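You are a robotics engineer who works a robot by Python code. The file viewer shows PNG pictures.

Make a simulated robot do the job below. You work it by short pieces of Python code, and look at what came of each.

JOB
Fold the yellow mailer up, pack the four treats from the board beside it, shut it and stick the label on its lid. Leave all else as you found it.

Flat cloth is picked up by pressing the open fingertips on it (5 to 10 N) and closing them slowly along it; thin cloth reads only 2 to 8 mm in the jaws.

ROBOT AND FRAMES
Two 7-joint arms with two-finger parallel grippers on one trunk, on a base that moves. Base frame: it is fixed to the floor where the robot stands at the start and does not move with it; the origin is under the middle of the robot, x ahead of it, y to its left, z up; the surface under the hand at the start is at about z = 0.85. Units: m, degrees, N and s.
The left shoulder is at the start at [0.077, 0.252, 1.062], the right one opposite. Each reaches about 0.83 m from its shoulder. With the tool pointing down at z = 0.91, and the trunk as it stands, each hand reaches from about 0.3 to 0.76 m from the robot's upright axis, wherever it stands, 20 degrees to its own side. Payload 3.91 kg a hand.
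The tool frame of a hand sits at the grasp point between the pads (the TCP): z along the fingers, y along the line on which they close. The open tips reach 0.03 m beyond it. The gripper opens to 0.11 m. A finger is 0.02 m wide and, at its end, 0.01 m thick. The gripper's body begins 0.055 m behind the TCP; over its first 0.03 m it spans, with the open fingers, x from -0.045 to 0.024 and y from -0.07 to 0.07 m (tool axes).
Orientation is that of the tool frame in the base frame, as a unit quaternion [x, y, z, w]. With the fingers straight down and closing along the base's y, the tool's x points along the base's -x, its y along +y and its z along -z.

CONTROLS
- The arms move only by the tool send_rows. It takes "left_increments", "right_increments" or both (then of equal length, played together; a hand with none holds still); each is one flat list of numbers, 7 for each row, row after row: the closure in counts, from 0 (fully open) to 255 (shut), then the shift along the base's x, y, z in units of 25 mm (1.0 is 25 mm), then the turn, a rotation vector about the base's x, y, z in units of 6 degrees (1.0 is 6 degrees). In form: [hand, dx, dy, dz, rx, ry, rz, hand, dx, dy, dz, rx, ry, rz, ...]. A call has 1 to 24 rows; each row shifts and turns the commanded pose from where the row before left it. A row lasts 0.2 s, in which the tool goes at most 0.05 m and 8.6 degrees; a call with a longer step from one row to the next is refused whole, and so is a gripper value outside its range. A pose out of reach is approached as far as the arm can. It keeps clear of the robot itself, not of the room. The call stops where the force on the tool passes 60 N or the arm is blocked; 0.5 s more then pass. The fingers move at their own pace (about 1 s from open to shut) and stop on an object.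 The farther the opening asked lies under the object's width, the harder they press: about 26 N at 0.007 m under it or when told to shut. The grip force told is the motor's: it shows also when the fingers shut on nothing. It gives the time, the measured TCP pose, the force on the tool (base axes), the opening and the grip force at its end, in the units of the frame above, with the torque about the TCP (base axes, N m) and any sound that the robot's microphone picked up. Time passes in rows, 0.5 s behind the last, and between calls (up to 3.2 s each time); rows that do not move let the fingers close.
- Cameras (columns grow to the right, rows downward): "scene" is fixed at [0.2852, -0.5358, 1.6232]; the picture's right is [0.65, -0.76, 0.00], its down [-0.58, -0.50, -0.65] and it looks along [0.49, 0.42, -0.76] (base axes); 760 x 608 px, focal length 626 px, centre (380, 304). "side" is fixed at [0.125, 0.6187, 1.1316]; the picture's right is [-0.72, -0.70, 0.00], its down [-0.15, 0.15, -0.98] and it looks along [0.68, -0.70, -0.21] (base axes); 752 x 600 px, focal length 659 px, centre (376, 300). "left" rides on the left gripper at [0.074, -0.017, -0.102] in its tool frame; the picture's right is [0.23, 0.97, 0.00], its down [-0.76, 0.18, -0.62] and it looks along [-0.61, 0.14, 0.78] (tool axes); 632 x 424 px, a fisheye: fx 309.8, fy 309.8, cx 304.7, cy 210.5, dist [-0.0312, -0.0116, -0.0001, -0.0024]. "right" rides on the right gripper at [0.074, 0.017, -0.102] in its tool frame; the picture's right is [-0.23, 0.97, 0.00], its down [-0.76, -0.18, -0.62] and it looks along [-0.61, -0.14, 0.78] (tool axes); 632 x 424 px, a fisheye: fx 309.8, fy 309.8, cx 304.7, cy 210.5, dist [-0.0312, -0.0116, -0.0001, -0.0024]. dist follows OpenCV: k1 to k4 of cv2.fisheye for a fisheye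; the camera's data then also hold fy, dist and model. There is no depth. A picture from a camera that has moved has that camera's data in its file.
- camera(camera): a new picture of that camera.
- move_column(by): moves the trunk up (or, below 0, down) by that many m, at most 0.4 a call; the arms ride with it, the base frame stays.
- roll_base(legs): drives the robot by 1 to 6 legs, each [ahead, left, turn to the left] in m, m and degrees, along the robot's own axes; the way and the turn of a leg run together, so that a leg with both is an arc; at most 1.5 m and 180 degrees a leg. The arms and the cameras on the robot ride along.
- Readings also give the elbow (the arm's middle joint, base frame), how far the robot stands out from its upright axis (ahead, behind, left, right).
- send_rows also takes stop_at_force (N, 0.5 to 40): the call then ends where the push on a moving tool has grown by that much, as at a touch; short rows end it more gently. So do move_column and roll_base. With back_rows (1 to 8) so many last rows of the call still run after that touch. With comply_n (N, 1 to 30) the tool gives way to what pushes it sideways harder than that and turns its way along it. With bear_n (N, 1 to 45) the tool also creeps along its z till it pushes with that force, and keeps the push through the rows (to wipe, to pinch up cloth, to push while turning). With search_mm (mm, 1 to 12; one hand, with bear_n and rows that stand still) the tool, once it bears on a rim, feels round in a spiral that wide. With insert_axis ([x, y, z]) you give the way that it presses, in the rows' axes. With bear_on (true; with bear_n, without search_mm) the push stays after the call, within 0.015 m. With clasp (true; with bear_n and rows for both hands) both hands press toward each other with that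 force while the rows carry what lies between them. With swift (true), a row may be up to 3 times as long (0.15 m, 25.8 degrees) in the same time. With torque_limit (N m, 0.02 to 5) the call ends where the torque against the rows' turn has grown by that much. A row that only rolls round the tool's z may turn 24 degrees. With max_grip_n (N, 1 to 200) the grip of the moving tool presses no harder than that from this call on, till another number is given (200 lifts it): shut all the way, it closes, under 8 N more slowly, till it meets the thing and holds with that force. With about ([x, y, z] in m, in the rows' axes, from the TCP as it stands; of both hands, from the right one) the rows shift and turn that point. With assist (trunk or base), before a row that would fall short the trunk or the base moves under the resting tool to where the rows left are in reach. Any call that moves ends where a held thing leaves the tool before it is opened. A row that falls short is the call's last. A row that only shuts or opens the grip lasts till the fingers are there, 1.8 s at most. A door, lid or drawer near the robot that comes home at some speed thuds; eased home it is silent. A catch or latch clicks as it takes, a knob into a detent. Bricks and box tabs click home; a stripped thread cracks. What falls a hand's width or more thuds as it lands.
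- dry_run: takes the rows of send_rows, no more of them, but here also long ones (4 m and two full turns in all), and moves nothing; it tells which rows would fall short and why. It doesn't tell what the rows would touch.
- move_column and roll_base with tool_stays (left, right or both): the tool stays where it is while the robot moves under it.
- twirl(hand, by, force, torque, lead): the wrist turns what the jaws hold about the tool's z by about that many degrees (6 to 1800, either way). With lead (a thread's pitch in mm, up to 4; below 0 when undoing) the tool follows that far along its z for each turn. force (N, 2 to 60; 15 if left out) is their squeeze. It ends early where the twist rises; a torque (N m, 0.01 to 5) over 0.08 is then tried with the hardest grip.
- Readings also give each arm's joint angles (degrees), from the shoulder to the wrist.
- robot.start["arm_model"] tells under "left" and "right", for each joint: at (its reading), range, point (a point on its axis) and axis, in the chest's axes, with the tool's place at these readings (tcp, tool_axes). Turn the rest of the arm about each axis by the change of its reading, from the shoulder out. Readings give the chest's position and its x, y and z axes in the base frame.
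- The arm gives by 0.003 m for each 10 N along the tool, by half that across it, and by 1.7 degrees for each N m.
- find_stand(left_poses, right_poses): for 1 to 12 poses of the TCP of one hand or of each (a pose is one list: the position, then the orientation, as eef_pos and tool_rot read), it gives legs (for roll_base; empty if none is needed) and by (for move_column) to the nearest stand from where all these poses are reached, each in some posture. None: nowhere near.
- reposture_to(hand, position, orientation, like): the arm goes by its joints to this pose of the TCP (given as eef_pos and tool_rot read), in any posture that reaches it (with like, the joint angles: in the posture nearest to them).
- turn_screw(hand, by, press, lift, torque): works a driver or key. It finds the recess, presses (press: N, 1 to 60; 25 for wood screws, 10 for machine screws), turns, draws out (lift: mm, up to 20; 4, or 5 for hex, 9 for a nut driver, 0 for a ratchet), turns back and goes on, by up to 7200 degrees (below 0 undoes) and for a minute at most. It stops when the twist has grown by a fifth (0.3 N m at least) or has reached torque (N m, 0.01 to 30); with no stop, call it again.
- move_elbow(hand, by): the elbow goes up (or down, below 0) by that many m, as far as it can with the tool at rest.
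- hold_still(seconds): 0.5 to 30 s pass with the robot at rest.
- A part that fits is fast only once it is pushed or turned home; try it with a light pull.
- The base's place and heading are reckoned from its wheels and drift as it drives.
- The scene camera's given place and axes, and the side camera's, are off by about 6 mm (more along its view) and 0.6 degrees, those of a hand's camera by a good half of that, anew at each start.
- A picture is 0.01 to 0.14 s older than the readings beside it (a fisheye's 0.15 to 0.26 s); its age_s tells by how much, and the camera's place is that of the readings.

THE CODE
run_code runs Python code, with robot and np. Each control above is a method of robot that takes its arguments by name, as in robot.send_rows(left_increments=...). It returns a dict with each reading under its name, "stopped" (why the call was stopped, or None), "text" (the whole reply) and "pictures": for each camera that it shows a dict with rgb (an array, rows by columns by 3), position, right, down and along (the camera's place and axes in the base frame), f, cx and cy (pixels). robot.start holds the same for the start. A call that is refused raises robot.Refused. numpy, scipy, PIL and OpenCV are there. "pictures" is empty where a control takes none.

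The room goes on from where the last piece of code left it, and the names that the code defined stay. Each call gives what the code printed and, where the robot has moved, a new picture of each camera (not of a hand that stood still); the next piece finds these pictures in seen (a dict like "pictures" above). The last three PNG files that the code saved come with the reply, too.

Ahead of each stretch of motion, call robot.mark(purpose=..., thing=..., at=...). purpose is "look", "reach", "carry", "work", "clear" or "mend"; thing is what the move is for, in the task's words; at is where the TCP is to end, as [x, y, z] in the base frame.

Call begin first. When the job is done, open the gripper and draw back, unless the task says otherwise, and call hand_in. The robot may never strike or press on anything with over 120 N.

Request:
begin()

```text
The code runs in /workdir/runs/start0.
time_s: 0.0
left_eef_pos: [0.4774, 0.0584, 1.0365]
left_tool_rot: [0.0, 1.0, 0.0, 0.0]
left_ft_force: [-0.6, 0.1, -0.1]
left_ft_torque: [0.0, 0.0, 0.05]
left_grip_width: 0.1099
left_grasp_force: 0.0
left_joint angles: [133.3, 20.0, -75.5, 95.6, -77.3, 106.9, -101.2]
left_elbow: [0.3927, 0.3359, 1.1315]
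right_eef_pos: [0.4296, -0.433, 0.9872]
right_tool_rot: [0.0, 1.0, 0.0, 0.0]
right_ft_force: [1.1, -0.9, 0.6]
right_ft_torque: [-0.02, 0.02, 0.03]
right_grip_width: 0.1099
right_grasp_force: 0.0
right_joint angles: [15.9, 114.0, 21.2, 111.1, 112.7, -84.7, 27.9]
right_elbow: [0.1454, -0.5502, 1.1962]
trunk travel left (down, up): [-0.325, 0.189]
robot x, y, heading: [0.0008, 0.0022, 0.2]
stands out: [0.523, 0.311, 0.406, 0.629]
chest position: [0.0604, -0.0004, 1.0731]
chest axes: [[0.8457, 0.0, -0.5337], [0.0, 1.0, 0.0], [0.5337, 0.0, 0.8457]]
at 0 s; pictures: scene, right, left, side
```

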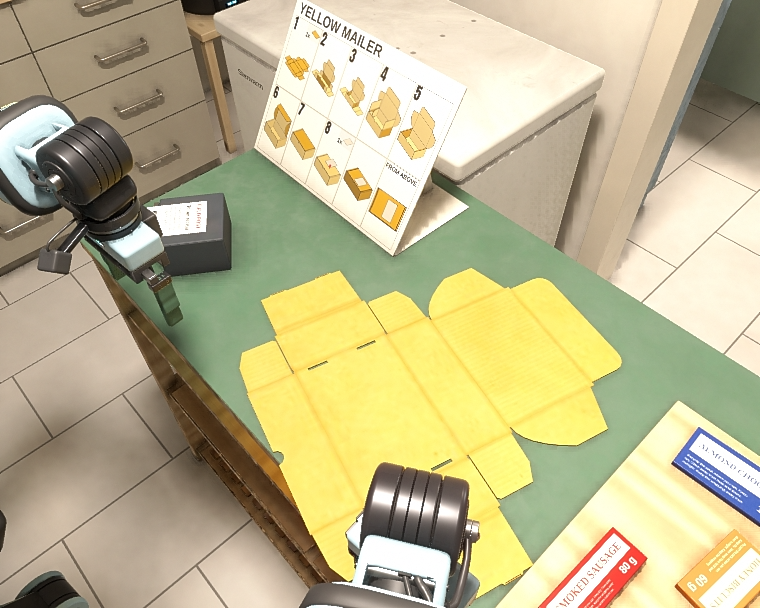

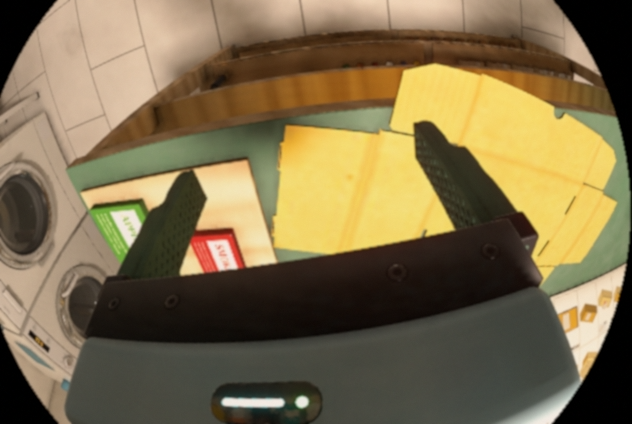

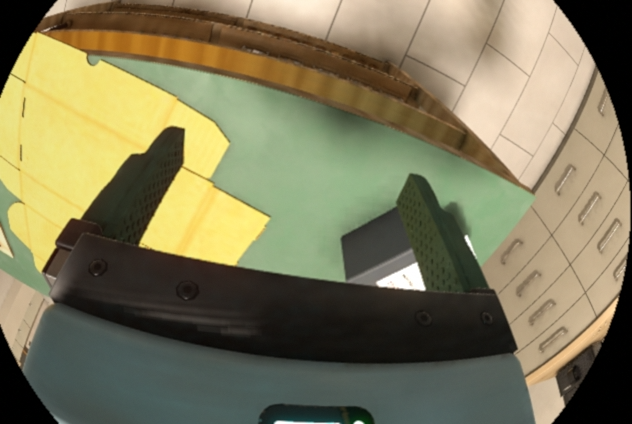

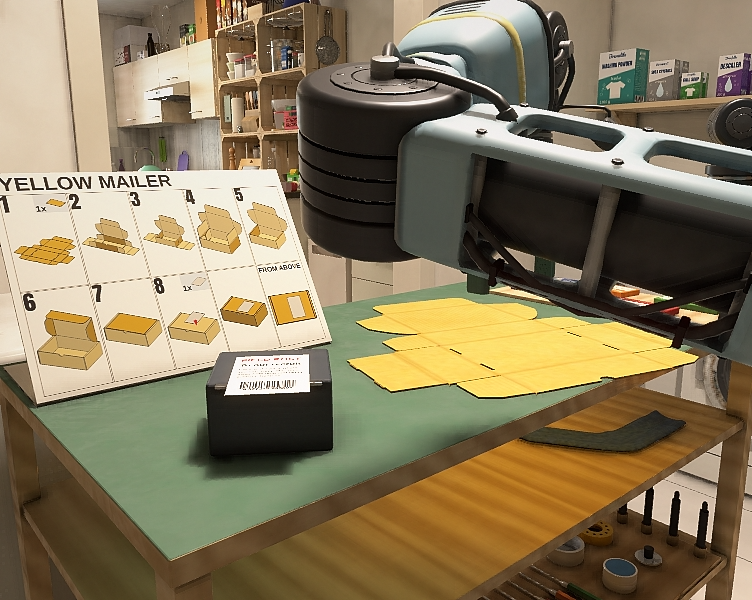

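```python
from PIL import Image
import cv2, os
print(robot.start.keys())
P=robot.start['pictures']
for k,v in P.items():
    print(k,{a:(b if a!='rgb' else b.shape) for a,b in v.items()})
print(robot.start['arm_model'])
def crop(img,box,s,name):
    im=Image.fromarray(img).crop(box)
    im=im.resize((int(im.width*s),int(im.height*s)),Image.LANCZOS); im.save(name)
crop(P['side']['rgb'],(0,160,340,410),4,'a.png')
crop(P['scene']['rgb'],(240,0,480,260),4,'b.png')
crop(P['scene']['rgb'],(220,250,640,608),3,'c.png')
```

```text
dict_keys(['stopped', 'text', 'time_s', 'left_eef_pos', 'left_tool_rot', 'left_ft_force', 'left_ft_torque', 'left_grip_width', 'left_grasp_force', 'left_joint angles', 'left_elbow', 'right_eef_pos', 'right_tool_rot', 'right_ft_force', 'right_ft_torque', 'right_grip_width', 'right_grasp_force', 'right_joint angles', 'right_elbow', 'trunk travel left (down, up)', 'robot x, y, heading', 'stands out', 'chest position', 'chest axes', 'pictures', 'arm_model'])
scene {'position': array([ 0.2852, -0.5358,  1.6232]), 'right': array([ 0.6529, -0.7574,  0.    ]), 'down': array([-0.5766, -0.497 , -0.6485]), 'along': array([ 0.4912,  0.4234, -0.7612]), 'f': 626.5, 'cx': 380.0, 'cy': 304.0, 'age_s': 0.111, 'rgb': (608, 760, 3)}
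right {'position': array([ 0.3539, -0.4153,  1.0899]), 'right': array([0.227 , 0.9739, 0.0012]), 'down': array([ 0.7609, -0.1781,  0.6239]), 'along': array([ 0.6078, -0.1407, -0.7814]), 'f': 309.8, 'cx': 304.7, 'cy': 210.5, 'fy': 309.8, 'dist': array([-0.0312, -0.0116, -0.0001, -0.0024]), 'model': 'fisheye', 'age_s': 0.238, 'rgb': (424, 632, 3)}
left {'position': array([0.404 , 0.0404, 1.1392]), 'right': array([-2.269e-01,  9.739e-01, -5.000e-04]), 'down': array([0.7622, 0.1779, 0.6224]), 'along': array([ 0.6062,  0.1407, -0.7827]), 'f': 309.8, 'cx': 304.7, 'cy': 210.5, 'fy': 309.8, 'dist': array([-0.0312, -0.0116, -0.0001, -0.0024]), 'model': 'fisheye', 'age_s': 0.238, 'rgb': (424, 632, 3)}
side {'position': array([0.125 , 0.6187, 1.1316]), 'right': array([-0.7186, -0.6954,  0.    ]), 'down': array([-0.1457,  0.1505, -0.9778]), 'along': array([ 0.68  , -0.7027, -0.2095]), 'f': 658.6, 'cx': 376.0, 'cy': 300.0, 'age_s': 0.088, 'rgb': (600, 752, 3)}
{'left': {'at': [133.33, 19.99, -75.45, 95.56, -77.34, 106.92, -101.19], 'range': [[-66.0, 170.0], [-23.0, 147.0], [-147.0, 147.0], [2.0, 144.0], [-164.0, 164.0], [-115.0, 115.0], [-172.0, 172.0]], 'point': [[0.02, 0.182, 0.0], [0.02, 0.252, 0.0], [0.0883, 0.2861, 0.0644], [0.2496, 0.3385, 0.2269], [0.2704, 0.2538, 0.2813], [0.2707, 0.0577, 0.3534], [0.3001, 0.0577, 0.3069]], 'axis': [[0.0, -1.0, 0.0], [-0.6862, 0.0, 0.7275], [-0.6836, -0.3418, -0.6448], [0.7266, -0.236, -0.6452], [-0.0018, 0.9385, -0.3453], [0.8296, 0.1942, 0.5235], [-0.5337, 0.0001, 0.8457]], 'slides': [False, False, False, False, False, False, False], 'tcp': [0.3721, 0.0577, 0.1927], 'tool_axes': [[-0.8457, -0.0002, -0.5337], [-0.0001, 1.0, -0.0002], [0.5337, -0.0001, -0.8457]]}, 'right': {'at': [15.86, 114.05, 21.19, 111.12, 112.67, -84.75, 27.93], 'range':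 [[-66.0, 170.0], [-23.0, 147.0], [-147.0, 147.0], [2.0, 144.0], [-164.0, 164.0], [-115.0, 115.0], [-172.0, 172.0]], 'point': [[0.02, -0.182, 0.0], [0.02, -0.252, 0.0], [0.0089, -0.3432, 0.0391], [0.0071, -0.5515, 0.1476], [0.0907, -0.5296, 0.2034], [0.2562, -0.4321, 0.2854], [0.2856, -0.4321, 0.2389]], 'axis': [[0.0, -1.0, 0.0], [-0.9619, 0.0, -0.2733], [-0.1114, -0.9132, 0.392], [-0.5804, 0.38, 0.7203], [0.7926, 0.4665, 0.3926], [0.3961, -0.8835, 0.2501], [0.5341, 0.0001, -0.8454]], 'slides': [False, False, False, False, False, False, False], 'tcp': [0.3577, -0.4321, 0.1248], 'tool_axes': [[-0.8454, -0.0001, -0.5341], [-0.0001, 1.0, 0.0001], [0.5341, 0.0001, -0.8454]]}}
at 0 s; pictures: a.png, b.png, c.png
```

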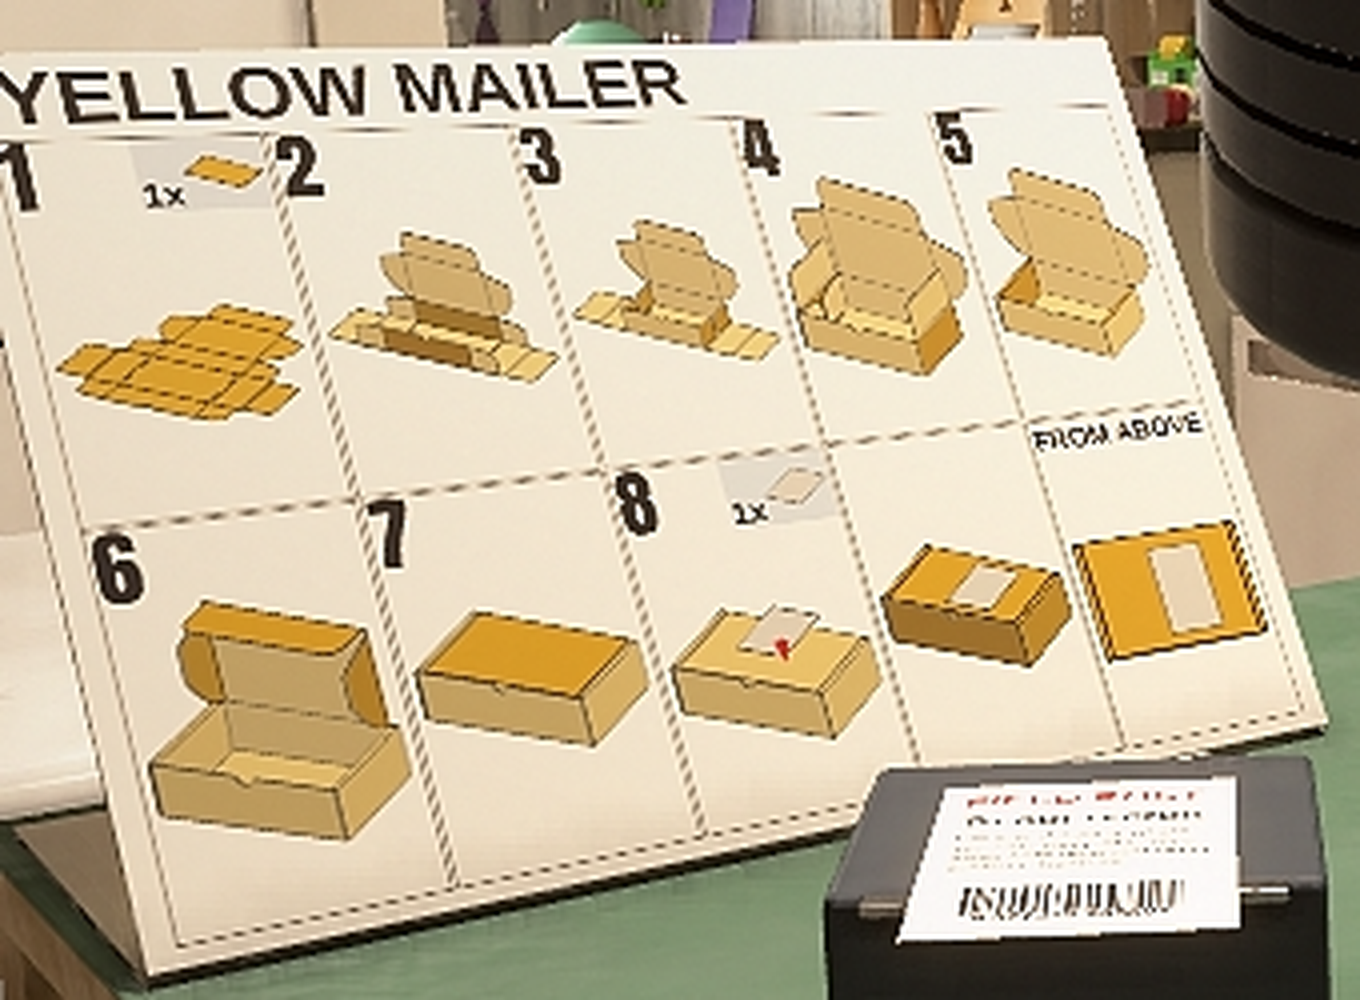

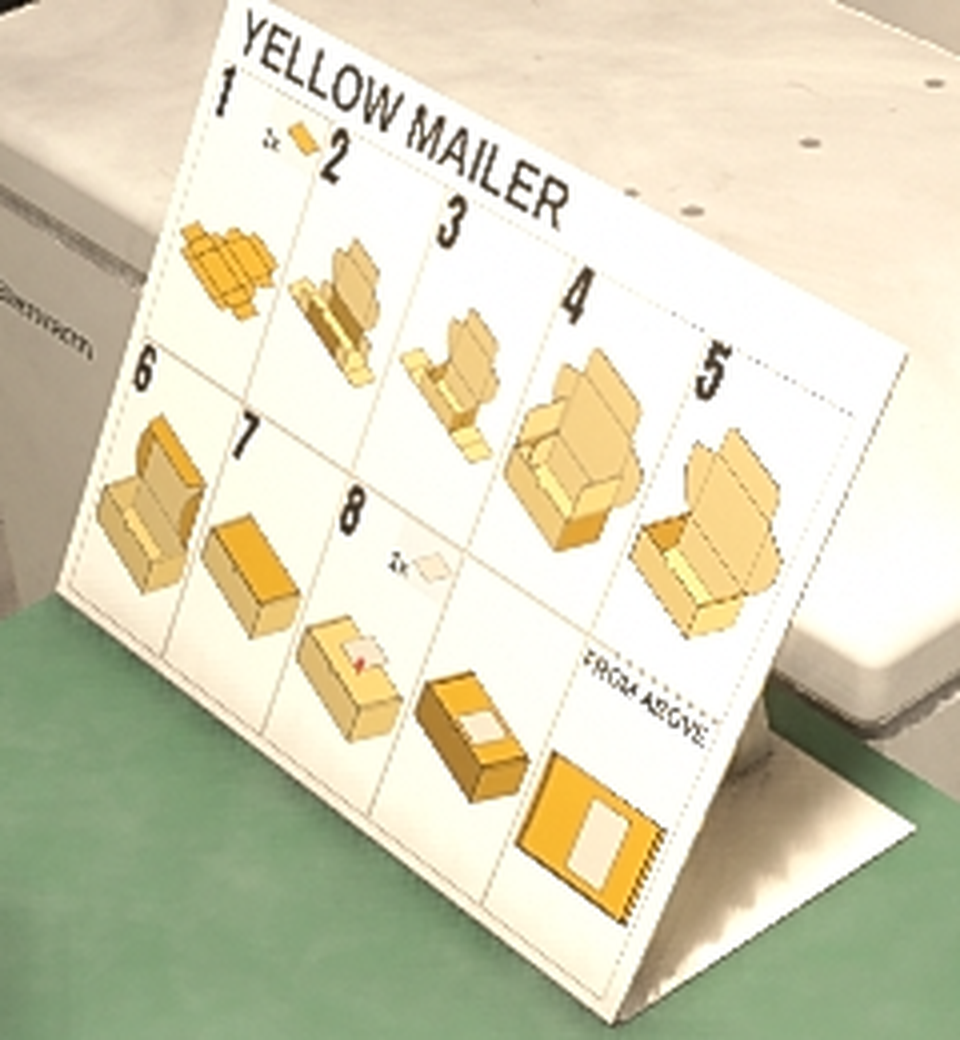

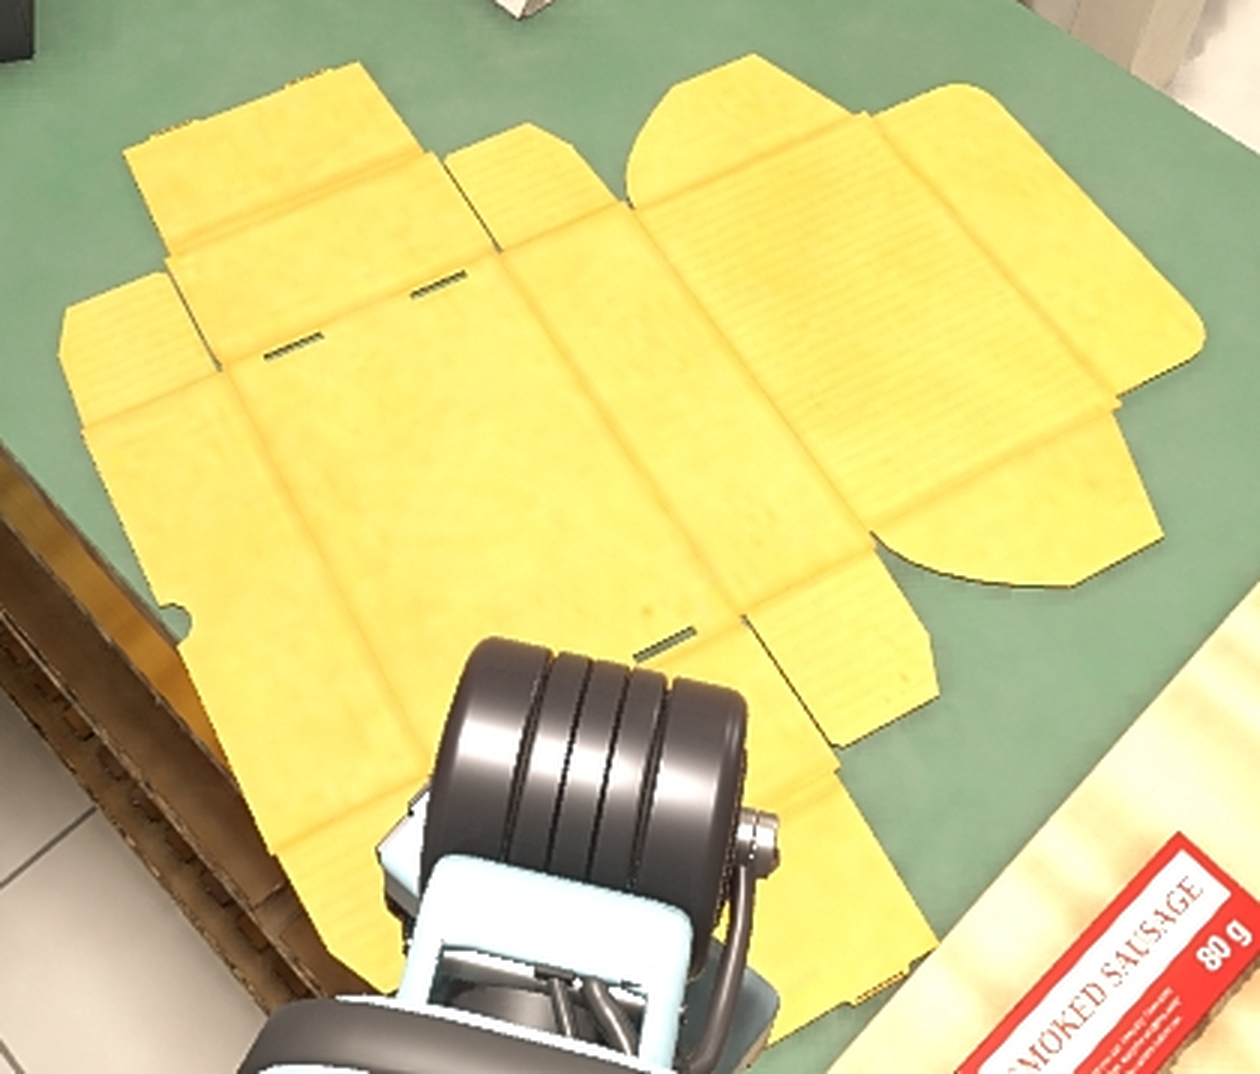

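```python
def proj(c,X):
    X=np.atleast_2d(np.asarray(X,float)); d=X-c['position']
    x=d@c['right'];y=d@c['down'];z=d@c['along']
    if c.get('model')=='fisheye':
        r=np.hypot(x,y);th=np.arctan2(r,z);k=c['dist']
        td=th*(1+k[0]*th**2+k[1]*th**4+k[2]*th**6+k[3]*th**8)
        s=td/np.maximum(r,1e-9)
        return np.stack([c['cx']+c['f']*x*s,c['cy']+c['f']*y*s],1)
    return np.stack([c['cx']+c['f']*x/z,c['cy']+c['f']*y/z],1)
def ray(c,u,v):
    a=(u-c['cx'])/c['f'];b=(v-c['cy'])/c['f']
    if c.get('model')=='fisheye':
        td=np.hypot(a,b);th=td;k=c['dist']
        for _ in range(30):
            th=td/(1+k[0]*th**2+k[1]*th**4+k[2]*th**6+k[3]*th**8)
        s=np.sin(th)/max(td,1e-9)
        d=a*s*c['right']+b*s*c['down']+np.cos(th)*c['along']
    else:
        d=a*c['right']+b*c['down']+c['along']
    return d/np.linalg.norm(d)
def onz(c,u,v,z):
    d=ray(c,u,v);return c['position']+d*(z-c['position'][2])/d[2]
def tri(obs):
    A=np.zeros((3,3));b=np.zeros(3)
    for c,u,v in obs:
        d=ray(c,u,v);M=np.eye(3)-np.outer(d,d);A+=M;b+=M@c['position']
    X=np.linalg.solve(A,b)
    return X,[np.round(proj(c,X)[0]-[u,v],1) for c,u,v in obs]
def rect(c,z,xr,yr,s=2000,name=None,grid=0.05):
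    # top view: up=+x, left=+y
    H=int((xr[1]-xr[0])*s);W=int((yr[1]-yr[0])*s)
    xs=xr[1]-(np.arange(H)+.5)/s;ys=yr[1]-(np.arange(W)+.5)/s
    Y,X=np.meshgrid(ys,xs)
    uv=proj(c,np.stack([X.ravel(),Y.ravel(),np.full(X.size,z)],1)).astype(np.float32)
    im=cv2.remap(c['rgb'],uv[:,0].reshape(H,W),uv[:,1].reshape(H,W),cv2.INTER_CUBIC)
    if grid:
        im=im.copy();ov=im.copy()
        for x in np.arange(np.ceil(xr[0]/grid)*grid,xr[1],grid):
            r=int((xr[1]-x)*s);cv2.line(ov,(0,r),(W,r),(0,0,255),1);cv2.putText(im,'%.2f'%x,(2,r-2),0,0.45,(0,0,255),1);cv2.putText(ov,'%.2f'%x,(2,r-2),0,0.45,(0,0,255),1)
        for y in np.arange(np.ceil(yr[0]/grid)*grid,yr[1],grid):
            q=int((yr[1]-y)*s);cv2.line(ov,(q,0),(q,H),(0,0,255),1);cv2.putText(im,'%.2f'%y,(q+2,12),0,0.45,(0,0,255),1);cv2.putText(ov,'%.2f'%y,(q+2,12),0,0.45,(0,0,255),1)
        im=cv2.addWeighted(im,0.7,ov,0.3,0)
    if name: Image.fromarray(im).save(name)
    return im
rect(P['scene'],0.85,(0.3,1.05),(-0.8,0.45),1200,'a.png')
rect(P['right'],0.85,(0.3,1.05),(-0.8,0.45),1200,'b.png')
rect(P['left'],0.85,(0.3,1.05),(-0.8,0.45),1200,'c.png')
```

```text
at 0 s; pictures: a.png, b.png, c.png
```

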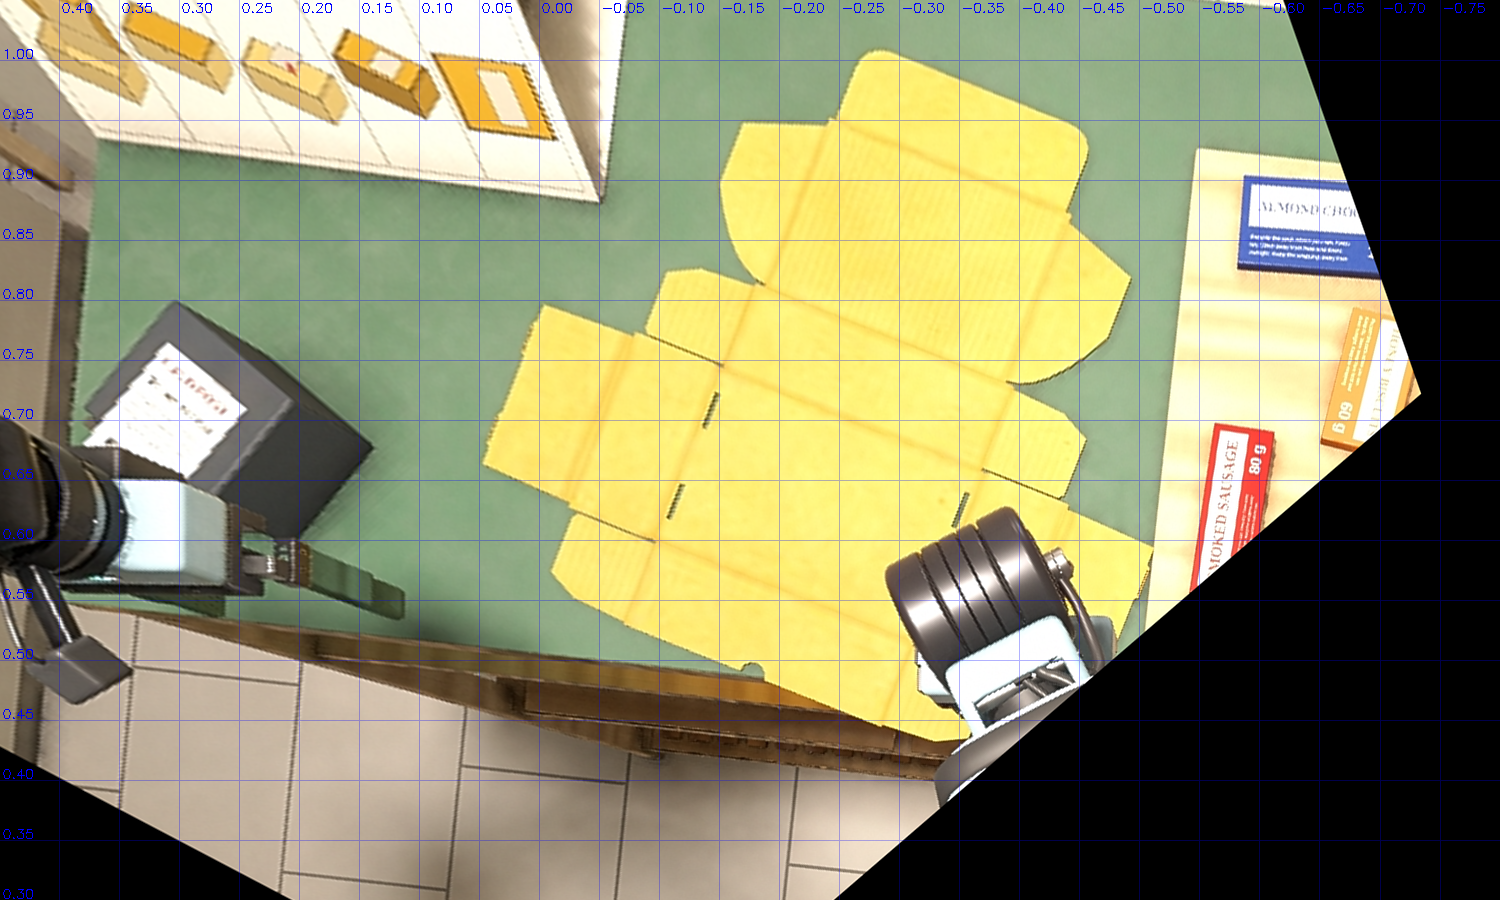

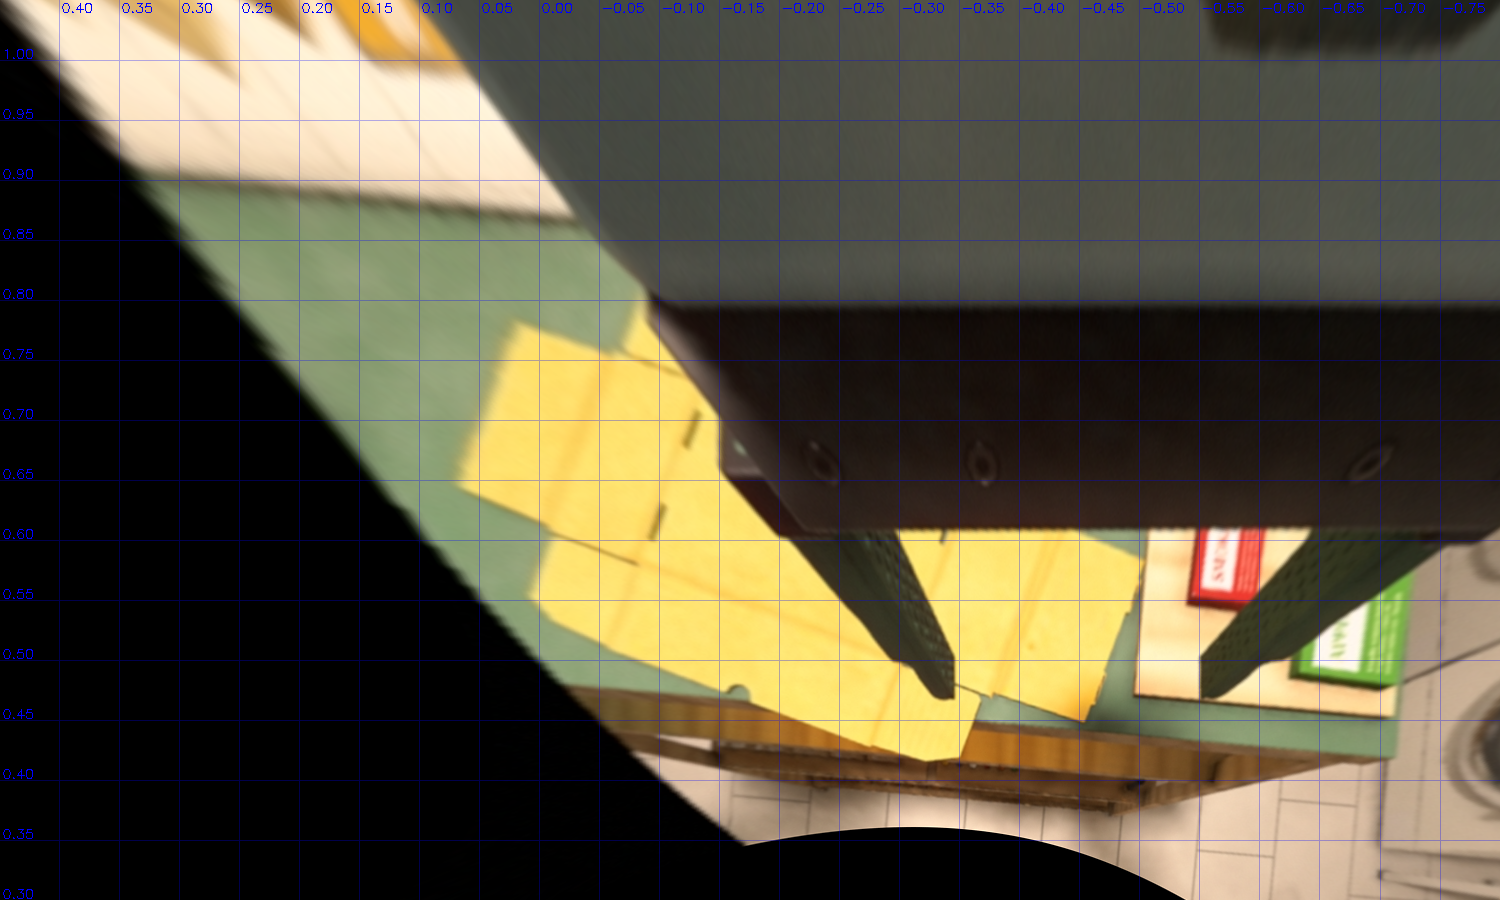

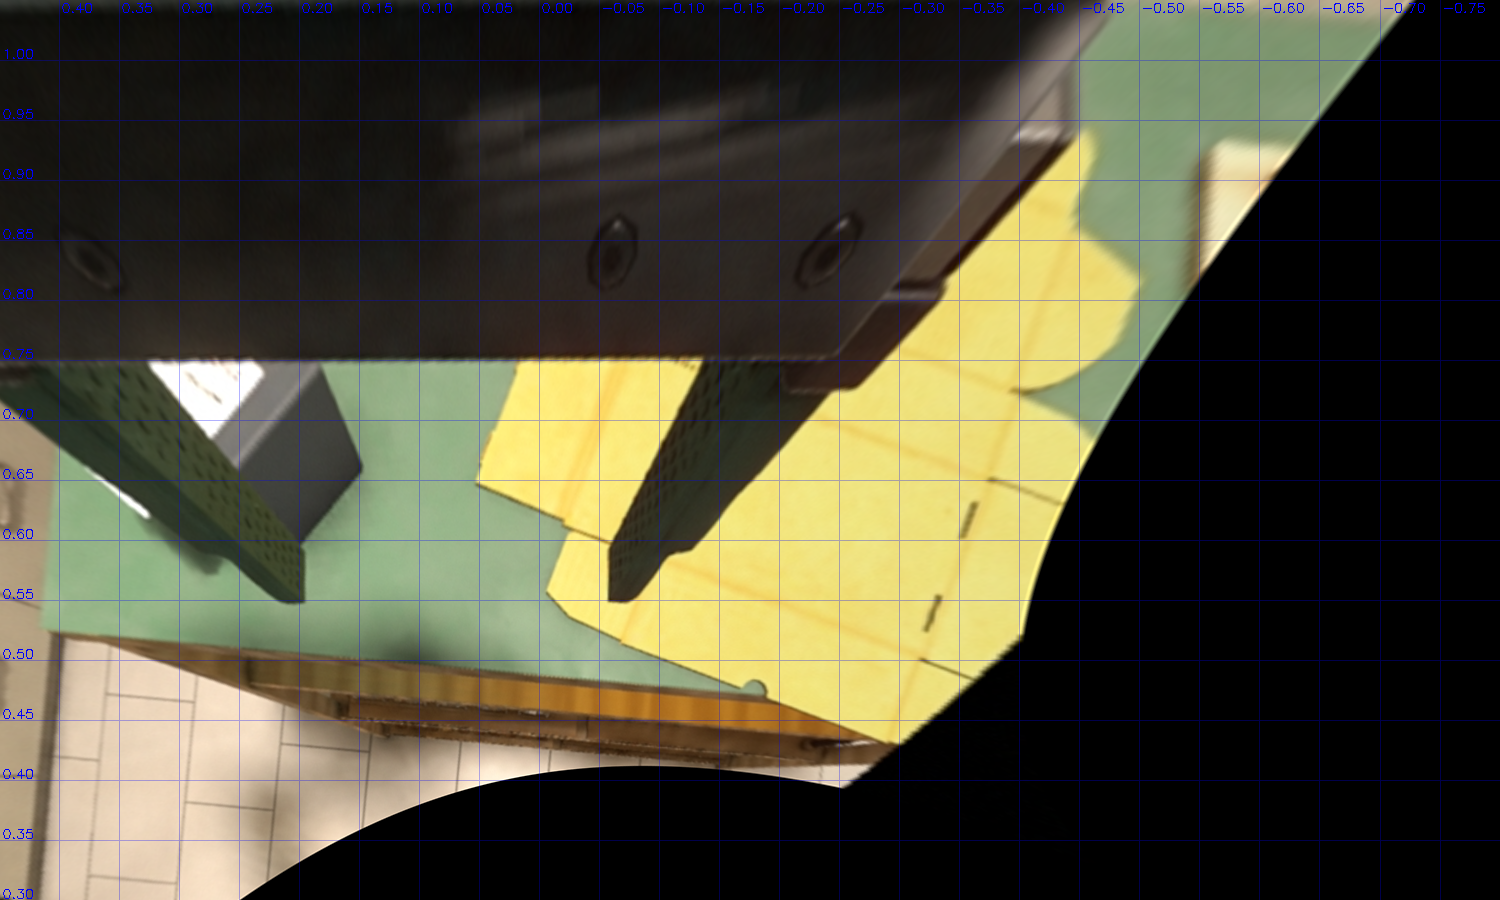

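```python
def cropg(img,box,s,name,step=20):
    im=Image.fromarray(img).crop(box)
    im=np.array(im.resize((int(im.width*s),int(im.height*s)),Image.BICUBIC))
    ov=im.copy()
    for u in range((box[0]//step+1)*step,box[2],step):
        q=int((u+0.5-box[0])*s);cv2.line(ov,(q,0),(q,im.shape[0]),(0,0,255),1);cv2.putText(im,str(u),(q+2,12),0,0.45,(255,0,0),1);cv2.putText(ov,str(u),(q+2,12),0,0.45,(255,0,0),1)
    for v in range((box[1]//step+1)*step,box[3],step):
        q=int((v+0.5-box[1])*s);cv2.line(ov,(0,q),(im.shape[1],q),(0,0,255),1);cv2.putText(im,str(v),(2,q-2),0,0.45,(255,0,0),1);cv2.putText(ov,str(v),(2,q-2),0,0.45,(255,0,0),1)
    im=cv2.addWeighted(im,0.8,ov,0.2,0)
    Image.fromarray(im).save(name)
crop(P['side']['rgb'],(335,275,735,415),4,'a.png')
crop(P['right']['rgb'],(260,50,632,290),4,'b.png')
crop(P['left']['rgb'],(0,20,290,300),4,'c.png')
```

```text
at 0 s; pictures: a.png, b.png, c.png
```

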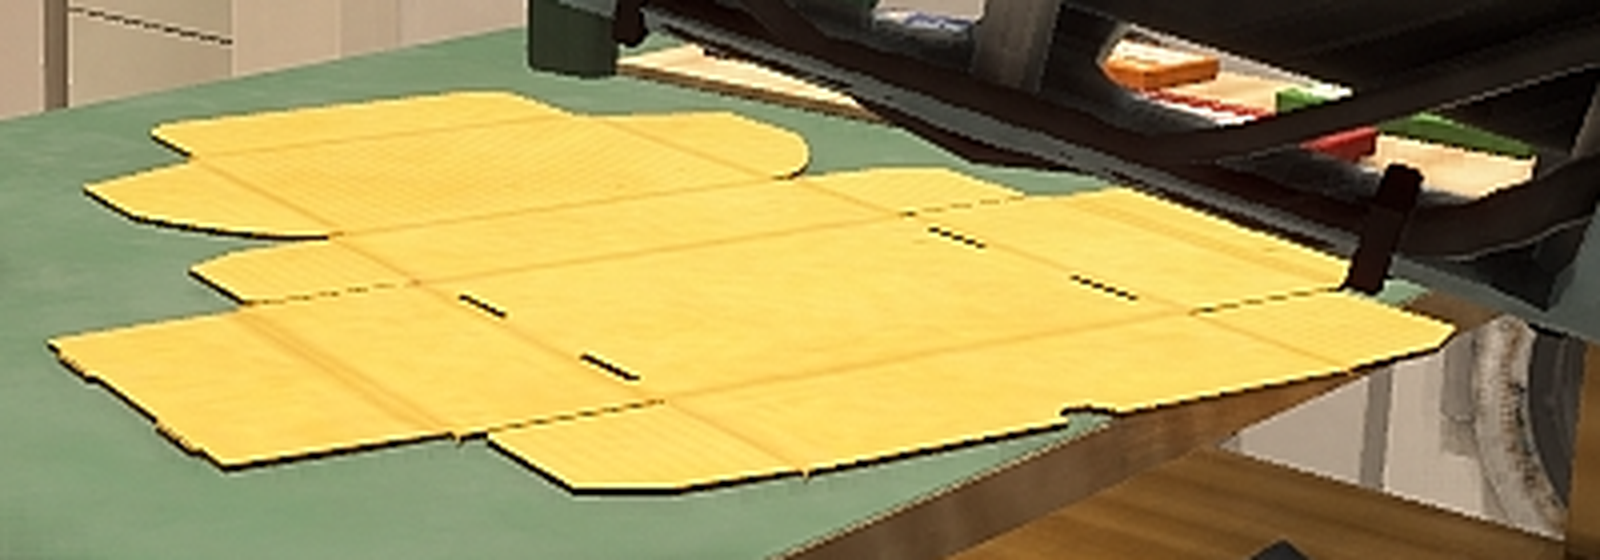

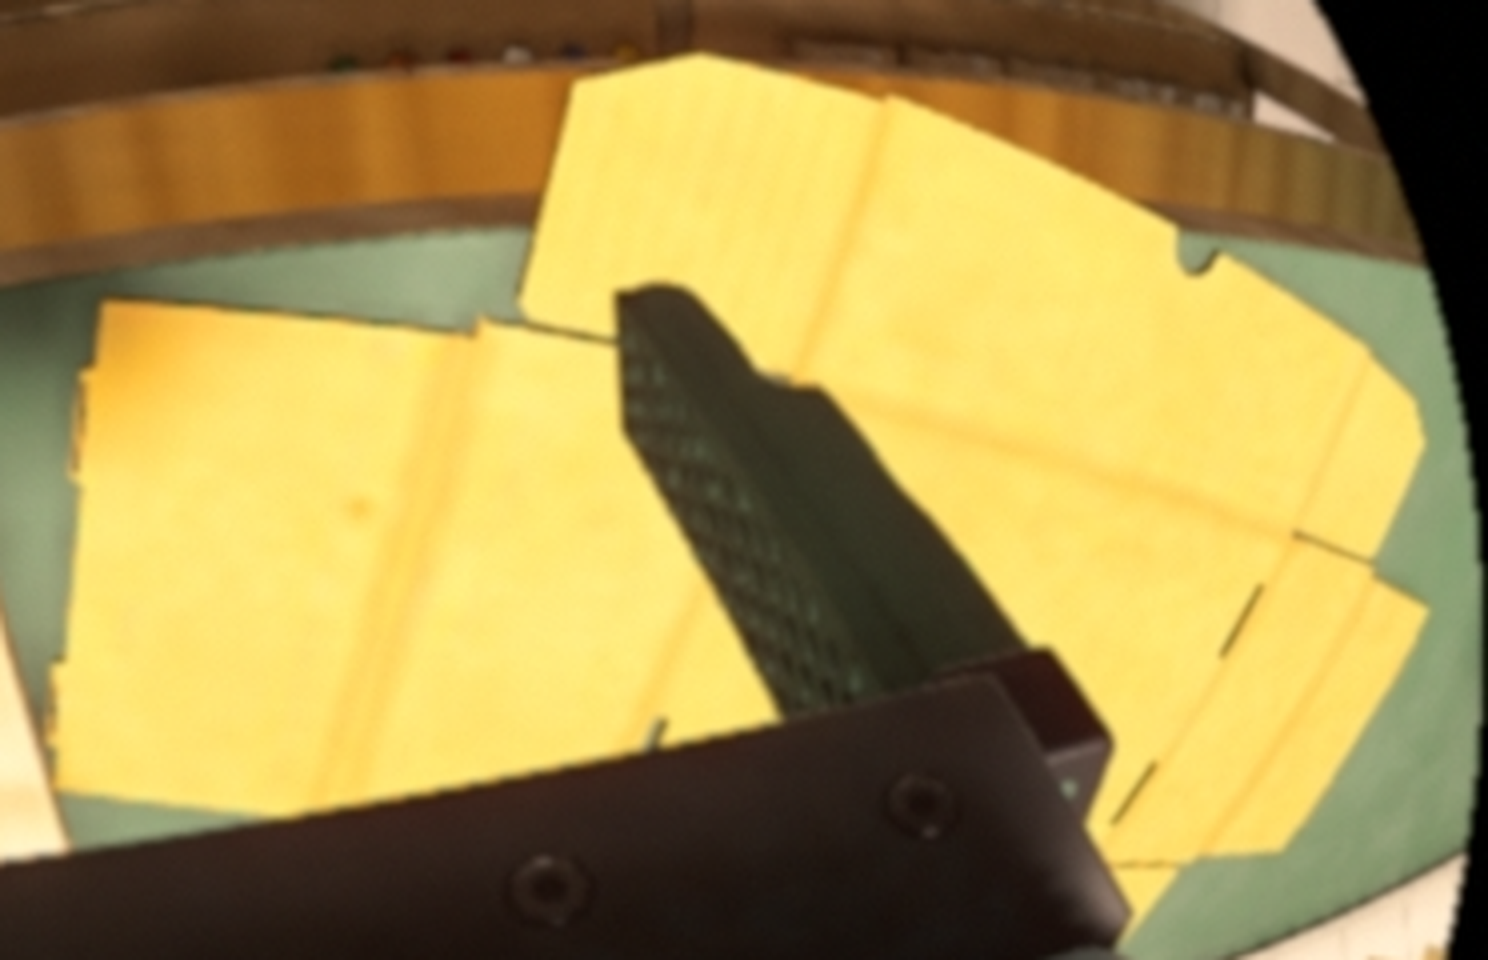

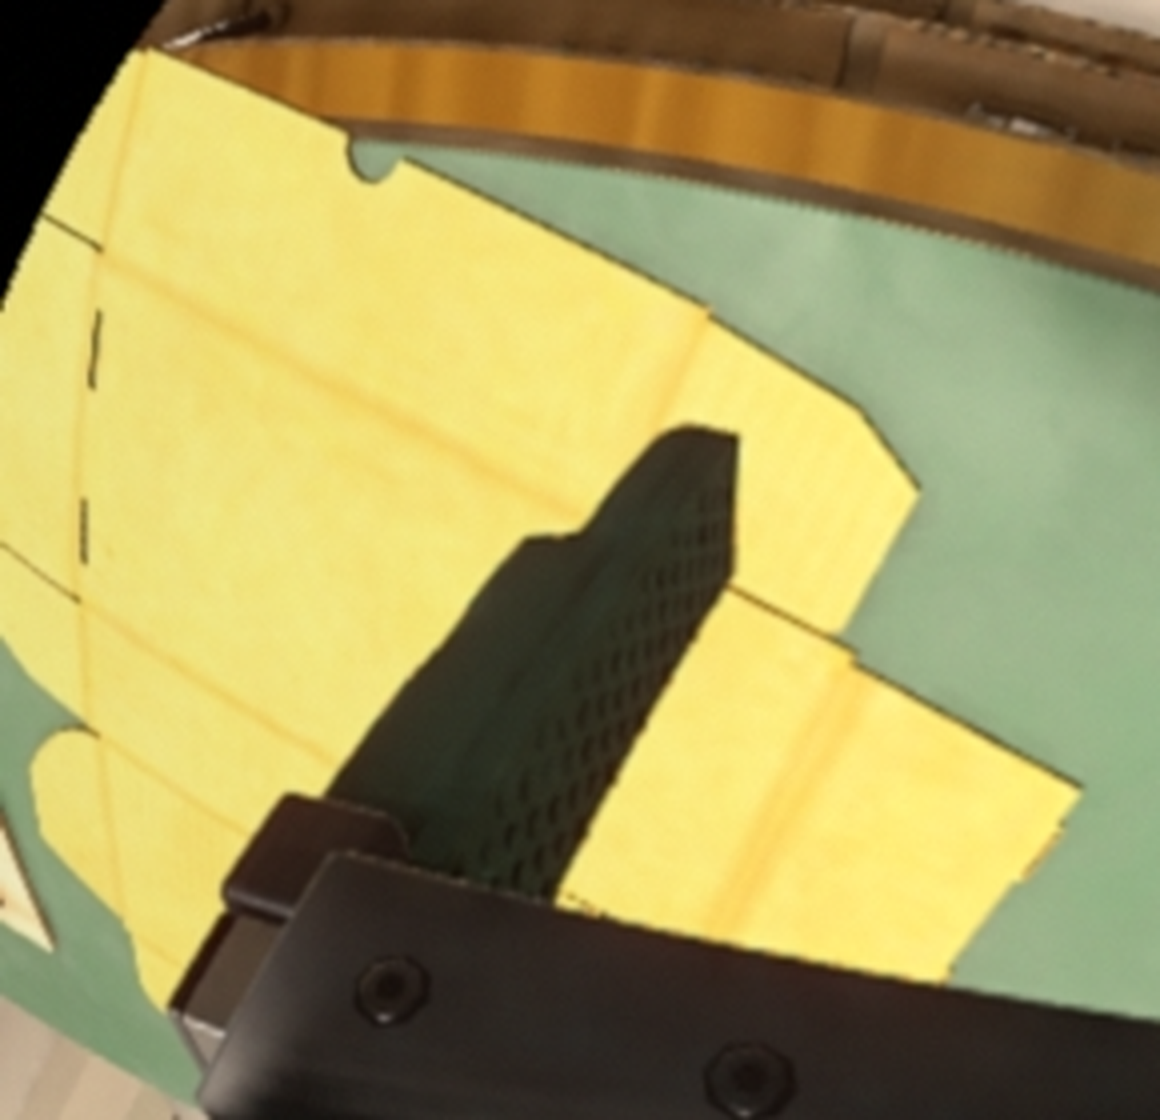

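```python
from scipy.spatial.transform import Rotation as Rot
from scipy.optimize import least_squares
def cv_(d,o,s): return {k:(o[0]+v[0]/s-.5,o[1]+v[1]/s-.5) for k,v in d.items()}
obs0={}
obs0['scene']=cv_(dict(A=(124,153),B=(359,62),C=(221,371),D=(501,252),E=(744,616),LF0=(264,357),LF1=(323,335),LB0=(411,296),LB1=(466,273),RB0=(636,659),RB1=(695,631),lfe0=(66,309),lfe1=(59,355),FWL=(83,433),FWR=(273,855),nL=(162,605),nR=(179,645),RIB=(938,945),lwt=(753,54),rwt=(1164,538),lbe0=(529,123),lbe1=(571,145),rbe0=(940,694),rbe1=(931,636),lidL=(629,205),lidR=(873,535),lidL2=(868,112),lidR2=(1120,405),sLf=(165,258),sLb=(432,152),sRb=(838,768)),(220,250),3)
obs0['side']=cv_(dict(A=(224,464),B=(48,340),C=(663,401),D=(418,283),E=(905,214),F=(1192,312),LF0=(637,378),LF1=(582,356),LB0=(505,315),LB1=(460,296),RB0=(984,246),RB1=(930,229),RF0=(1136,297),RF1=(1072,277),lfe0=(572,488),lfe1=(680,488),FWL=(806,472),FWR=(1350,371),nL=(1065,423),nR=(1118,410),lwt=(84,188),rwt=(730,113),lbe0=(189,271),rfe0=(1455,326),rfe1=(1440,346)),(335,275),4)
obs0['right']=cv_(dict(A=(1429,607),B=(1282,851),C=(1294,534),LF0=(1261,586),LF1=(1224,656),LB0=(1155,763),LB1=(1114,824),lfe0=(1425,440),lfe1=(1416,402),FWR=(888,96),nL=(1222,254),nR=(1178,228),rfe0=(573,82),rfe1=(702,54),RIF=(103,300),RIB=(57,789),RB0=(663,720),sRf=(480,317)),(260,50),4)
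obs0['left']=cv_(dict(A=(1084,790),lfe0=(920,489),lfe1=(860,408),FWL=(710,308),nL=(402,157),nR=(348,131),FWR=(146,48),F=(102,249),E=(79,600),RF0=(99,312),RF1=(92,387),RB0=(84,499),RB1=(85,563),sLf=(858,654)),(0,20),4)
def adj(c,p):
    c=dict(c);R=Rot.from_rotvec(p[3:]).as_matrix()
    c['position']=c['position']+p[:3]
    M=np.stack([c['right'],c['down'],c['along']],1);U,_,Vt=np.linalg.svd(M);M=R@U@Vt
    c['right'],c['down'],c['along']=M.T
    return c
names=sorted({k for o in obs0.values() for k in o});cams=list(obs0)
x0=[]
for n in names:
    for cn in cams:
        if n in obs0[cn]: x0+=list(onz(P[cn],*obs0[cn][n],0.85)[:2]);break
x0=np.r_[x0,0.852,np.zeros(24)]
N=len(names)
def res(x):
    r=[];z=x[2*N]
    for i,cn in enumerate(cams):
        p=x[2*N+1+6*i:2*N+7+6*i];c=adj(P[cn],p)
        sp,sr=(0.005,0.4) if cn in('scene','side') else (0.0025,0.22)
        r+=list(p[:3]/sp)+list(p[3:]/np.radians(sr))
        for n,uv in obs0[cn].items():
            j=names.index(n);r+=list((proj(c,[x[2*j],x[2*j+1],z])[0]-uv)/0.5)
    return np.array(r)
s=least_squares(res,x0,loss='soft_l1');x=s.x
print('z',x[2*N],'cost',s.cost)
cov=np.linalg.inv(s.jac.T@s.jac);print('sd z',np.sqrt(cov[2*N,2*N]),'sd xy',np.sqrt(cov[4,4]),np.sqrt(cov[5,5]))
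corr={cn:x[2*N+1+6*i:2*N+7+6*i] for i,cn in enumerate(cams)}
for cn in cams: print(cn,np.round(corr[cn][:3]*1000,1),np.round(np.degrees(corr[cn][3:]),2))
pt={n:x[2*j:2*j+2] for j,n in enumerate(names)}
cen=(pt['C']+pt['D']+pt['E']+pt['F'])/4
ul=pt['A']+pt['B']-pt['RIF']-pt['RIB'];ul/=np.linalg.norm(ul);vf=np.array([ul[1],-ul[0]])
print(cen,np.degrees(np.arctan2(vf[1],vf[0])))
for n in names: print(n,np.round(pt[n],4),np.round(np.array([(pt[n]-cen)@vf,(pt[n]-cen)@ul])*1000,1))
print(np.round(res(x)*0.5,1))
```

```text
z 0.855523017563157 cost 30.60120313466688
sd z 0.002521063341717655 sd xy 0.002579214279526629 0.0020279281112323055
scene [-4.1  1.2  4.5] [0.23 0.6  0.88]
side [-4.5 -3.8  2.4] [ 0.22 -0.1   0.13]
right [2.  0.1 0.1] [ 0.02  0.03 -0.25]
left [ 0.1  0.3 -1.8] [ 0.26  0.02 -0.12]
[ 0.61021053 -0.22423619] -20.91746876206741
A [0.6411 0.0549] [-70.9 271.8]
B [0.773  0.0053] [ 70.1 272.5]
C [ 0.5783 -0.0885] [-78.3 115.5]
D [ 0.7248 -0.1432] [ 78.1 116.6]
E [ 0.6417 -0.3602] [  77.9 -115.7]
F [ 0.496  -0.3052] [ -77.8 -116.4]
FWL [ 0.5103 -0.0632] [-150.9  114.8]
FWR [ 0.4288 -0.2787] [-150.  -115.6]
LB0 [ 0.6732 -0.1284] [ 24.6 112. ]
LB1 [ 0.7023 -0.1393] [ 55.7 112.2]
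LF0 [ 0.5975 -0.1002] [-56.2 111.3]
LF1 [ 0.6264 -0.1107] [-25.4 111.9]
RB0 [ 0.594 -0.337] [  25.1 -111.1]
RB1 [ 0.6225 -0.3477] [  55.6 -110.9]
RF0 [ 0.5191 -0.3097] [ -54.6 -112.3]
RF1 [ 0.548  -0.3191] [ -24.2 -110.8]
RIB [ 0.5786 -0.5022] [  69.8 -270.9]
RIF [ 0.4473 -0.4528] [ -70.5 -271.7]
lbe0 [ 0.8011 -0.0965] [132.7 187.5]
lbe1 [ 0.8042 -0.1241] [145.4 162.8]
lfe0 [ 0.552  -0.0023] [-133.6  186.5]
lfe1 [ 0.5318 -0.021 ] [-145.9  161.9]
lidL [ 0.7923 -0.1738] [152.  112.1]
lidL2 [ 0.9296 -0.2314] [300.9 107.4]
lidR [ 0.714  -0.3801] [ 152.6 -108.6]
lidR2 [ 0.8514 -0.4298] [ 298.7 -105.9]
lwt [ 0.9234 -0.1581] [268.9 173.6]
nL [ 0.4737 -0.1601] [-150.4   11.2]
nR [ 0.4657 -0.1807] [-150.5  -11. ]
rbe0 [ 0.6686 -0.4454] [ 133.5 -185.7]
rbe1 [ 0.6891 -0.4276] [ 146.2 -161.8]
rfe0 [ 0.4198 -0.3516] [-132.3 -187. ]
rfe1 [ 0.4164 -0.3234] [-145.6 -161.8]
rwt [ 0.801  -0.4807] [ 269.8 -171.5]
sLb [ 0.7509 -0.0707] [ 76.6 193.6]
sLf [ 0.6068 -0.0157] [-77.6 193.6]
sRb [ 0.6122 -0.4312] [  75.7 -192.6]
sRf [ 0.4677 -0.3774] [ -78.4 -194. ]
[-0.4  0.1  0.4  0.3  0.7  1.1 -0.1 -0.3  0.1  0.   0.1 -0.1 -0.1 -0.3
 -0.1  0.4  0.6  0.8 -0.3 -0.1  0.3  0.2  0.1  0.1  0.1  0.4  0.1 -0.3
  0.1  0.2  0.1 -0.1 -0.4 -0.8  0.2 -0.1 -0.4 -0.1 -0.1  0.2 -0.  -0.2
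  0.   0.1  0.  -0.3 -0.1  0.  -0.  -0.  -0.  -0.  -0.  -0.  -0.  -0.
 -0.  -0.  -0.  -0.  -0.  -0.  -0.1  0.1 -0.  -0.  -0.  -0.  -0.5 -0.4
  0.2  0.3 -0.1  0.2  0.3  0.2 -0.1  0.2  0.1 -0.   0.2 -0.3 -0.4  0.2
 -0.3  0.  -0.5  0.5  0.  -0.2 -0.1  0.6 -0.1 -0.1 -0.3  0.1  0.1 -0.1
 -0.3  0.   0.1  0.1  0.7 -0.  -3.1  0.1  0.  -0.5  0.5 -0.8  0.4 -0.5
  0.4  0.4 -0.1 -0.   0.3  0.  -0.  -0.6  0.2  0.3 -0.6  0.1  0.4  0.
  0.   0.   0.1 -0.6  0.1  0.4 -0.3 -0.3  0.1  0.   0.2 -0.3 -0.3  0.
  0.3 -0.   0.1 -0.1 -0.1  0.8 -0.4 -0.7  0.1  0.1 -0.1  0.1  0.1  0.2
  0.   0.2 -0.1 -0.3  0.   0.  -0.1 -0.1  0.   0.   0.   0.   0.   0.1
 -0.4  0.6  0.1 -0.3  0.  -0.   0.5  0.1 -0.2 -0.2 -0.3 -0.1  0.   0.3
  0.   0.4  0.3 -0.  -0.3 -0.3 -0.   0.1 -0.2 -0.2  0.   0.1  0.3 -0.
 -0.  -0.3 -0.   0.1]
at 0 s; pictures: none, as the robot has not moved
```

```python
S=adj(P['scene'],corr['scene']);D_=adj(P['side'],corr['side']);RC=adj(P['right'],corr['right']);LC=adj(P['left'],corr['left'])
for z in (0.1,0.2,0.3): print(z,[np.round(onz(S,*p,z),3) for p in [(85,600),(55,572),(10,590),(3,520)]])
zt=0.8535
print('edge',[np.round(onz(LC,*p,zt),3) for p in [(100,56),(250,81),(532,193)]],[np.round(onz(RC,*p,zt),3) for p in [(68,168),(270,121),(385,107),(570,109)]])
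crop(P['scene']['rgb'],(90,180,250,340),7,'a.png')
crop(P['right']['rgb'],(60,130,300,290),5,'b.png')
crop(P['side']['rgb'],(190,335,350,470),7,'c.png')
Qd=[0,1,0,0]
for L,R in [([[0.61,-0.2,0.89]+Qd],[[0.8,-0.48,0.89]+Qd]),([[0.61,-0.2,0.89]+Qd],[[0.86,-0.65,0.89]+Qd]),([[0.61,-0.2,0.89]+Qd],[[0.95,-0.35,0.89]+Qd]),([[0.6,-0.15,0.89]+Qd],[[0.45,-0.27,0.89]+Qd])]:
    print(robot.find_stand(left_poses=L,right_poses=R))
```

```text
0.1 [array([0.126, 0.252, 0.1  ]), array([0.112, 0.36 , 0.1  ]), array([0.022, 0.402, 0.1  ]), array([0.092, 0.572, 0.1  ])]
0.2 [array([0.136, 0.201, 0.2  ]), array([0.123, 0.302, 0.2  ]), array([0.039, 0.341, 0.2  ]), array([0.104, 0.499, 0.2  ])]
0.3 [array([0.146, 0.149, 0.3  ]), array([0.134, 0.243, 0.3  ]), array([0.056, 0.279, 0.3  ]), array([0.116, 0.427, 0.3  ])]
edge [array([ 0.471, -0.162,  0.854]), array([0.485, 0.008, 0.854]), array([0.522, 0.399, 0.854])] [array([ 0.419, -0.703,  0.854]), array([ 0.442, -0.464,  0.854]), array([ 0.45 , -0.37 ,  0.854]), array([ 0.47 , -0.149,  0.854])]
{'stopped': None, 'text': 'legs: [[0.15, -0.225, 0.0], [0.0, 0.0, 15.0]]\nby: 0.0', 'legs': [[0.15, -0.225, 0.0], [0.0, 0.0, 15.0]], 'by': 0.0, 'pictures': {}}
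{'stopped': None, 'text': 'legs: [[0.15, -0.45, 0.0], [0.0, 0.0, 30.0]]\nby: -0.1', 'legs': [[0.15, -0.45, 0.0], [0.0, 0.0, 30.0]], 'by': -0.1, 'pictures': {}}
{'stopped': None, 'text': 'legs: None\nby: None', 'legs': None, 'by': None, 'pictures': {}}
{'stopped': None, 'text': 'legs: [[0.075, -0.15, 0.0]]\nby: 0.0', 'legs': [[0.075, -0.15, 0.0]], 'by': 0.0, 'pictures': {}}
at 0 s; pictures: scene, side, a.png, b.png, c.png
```

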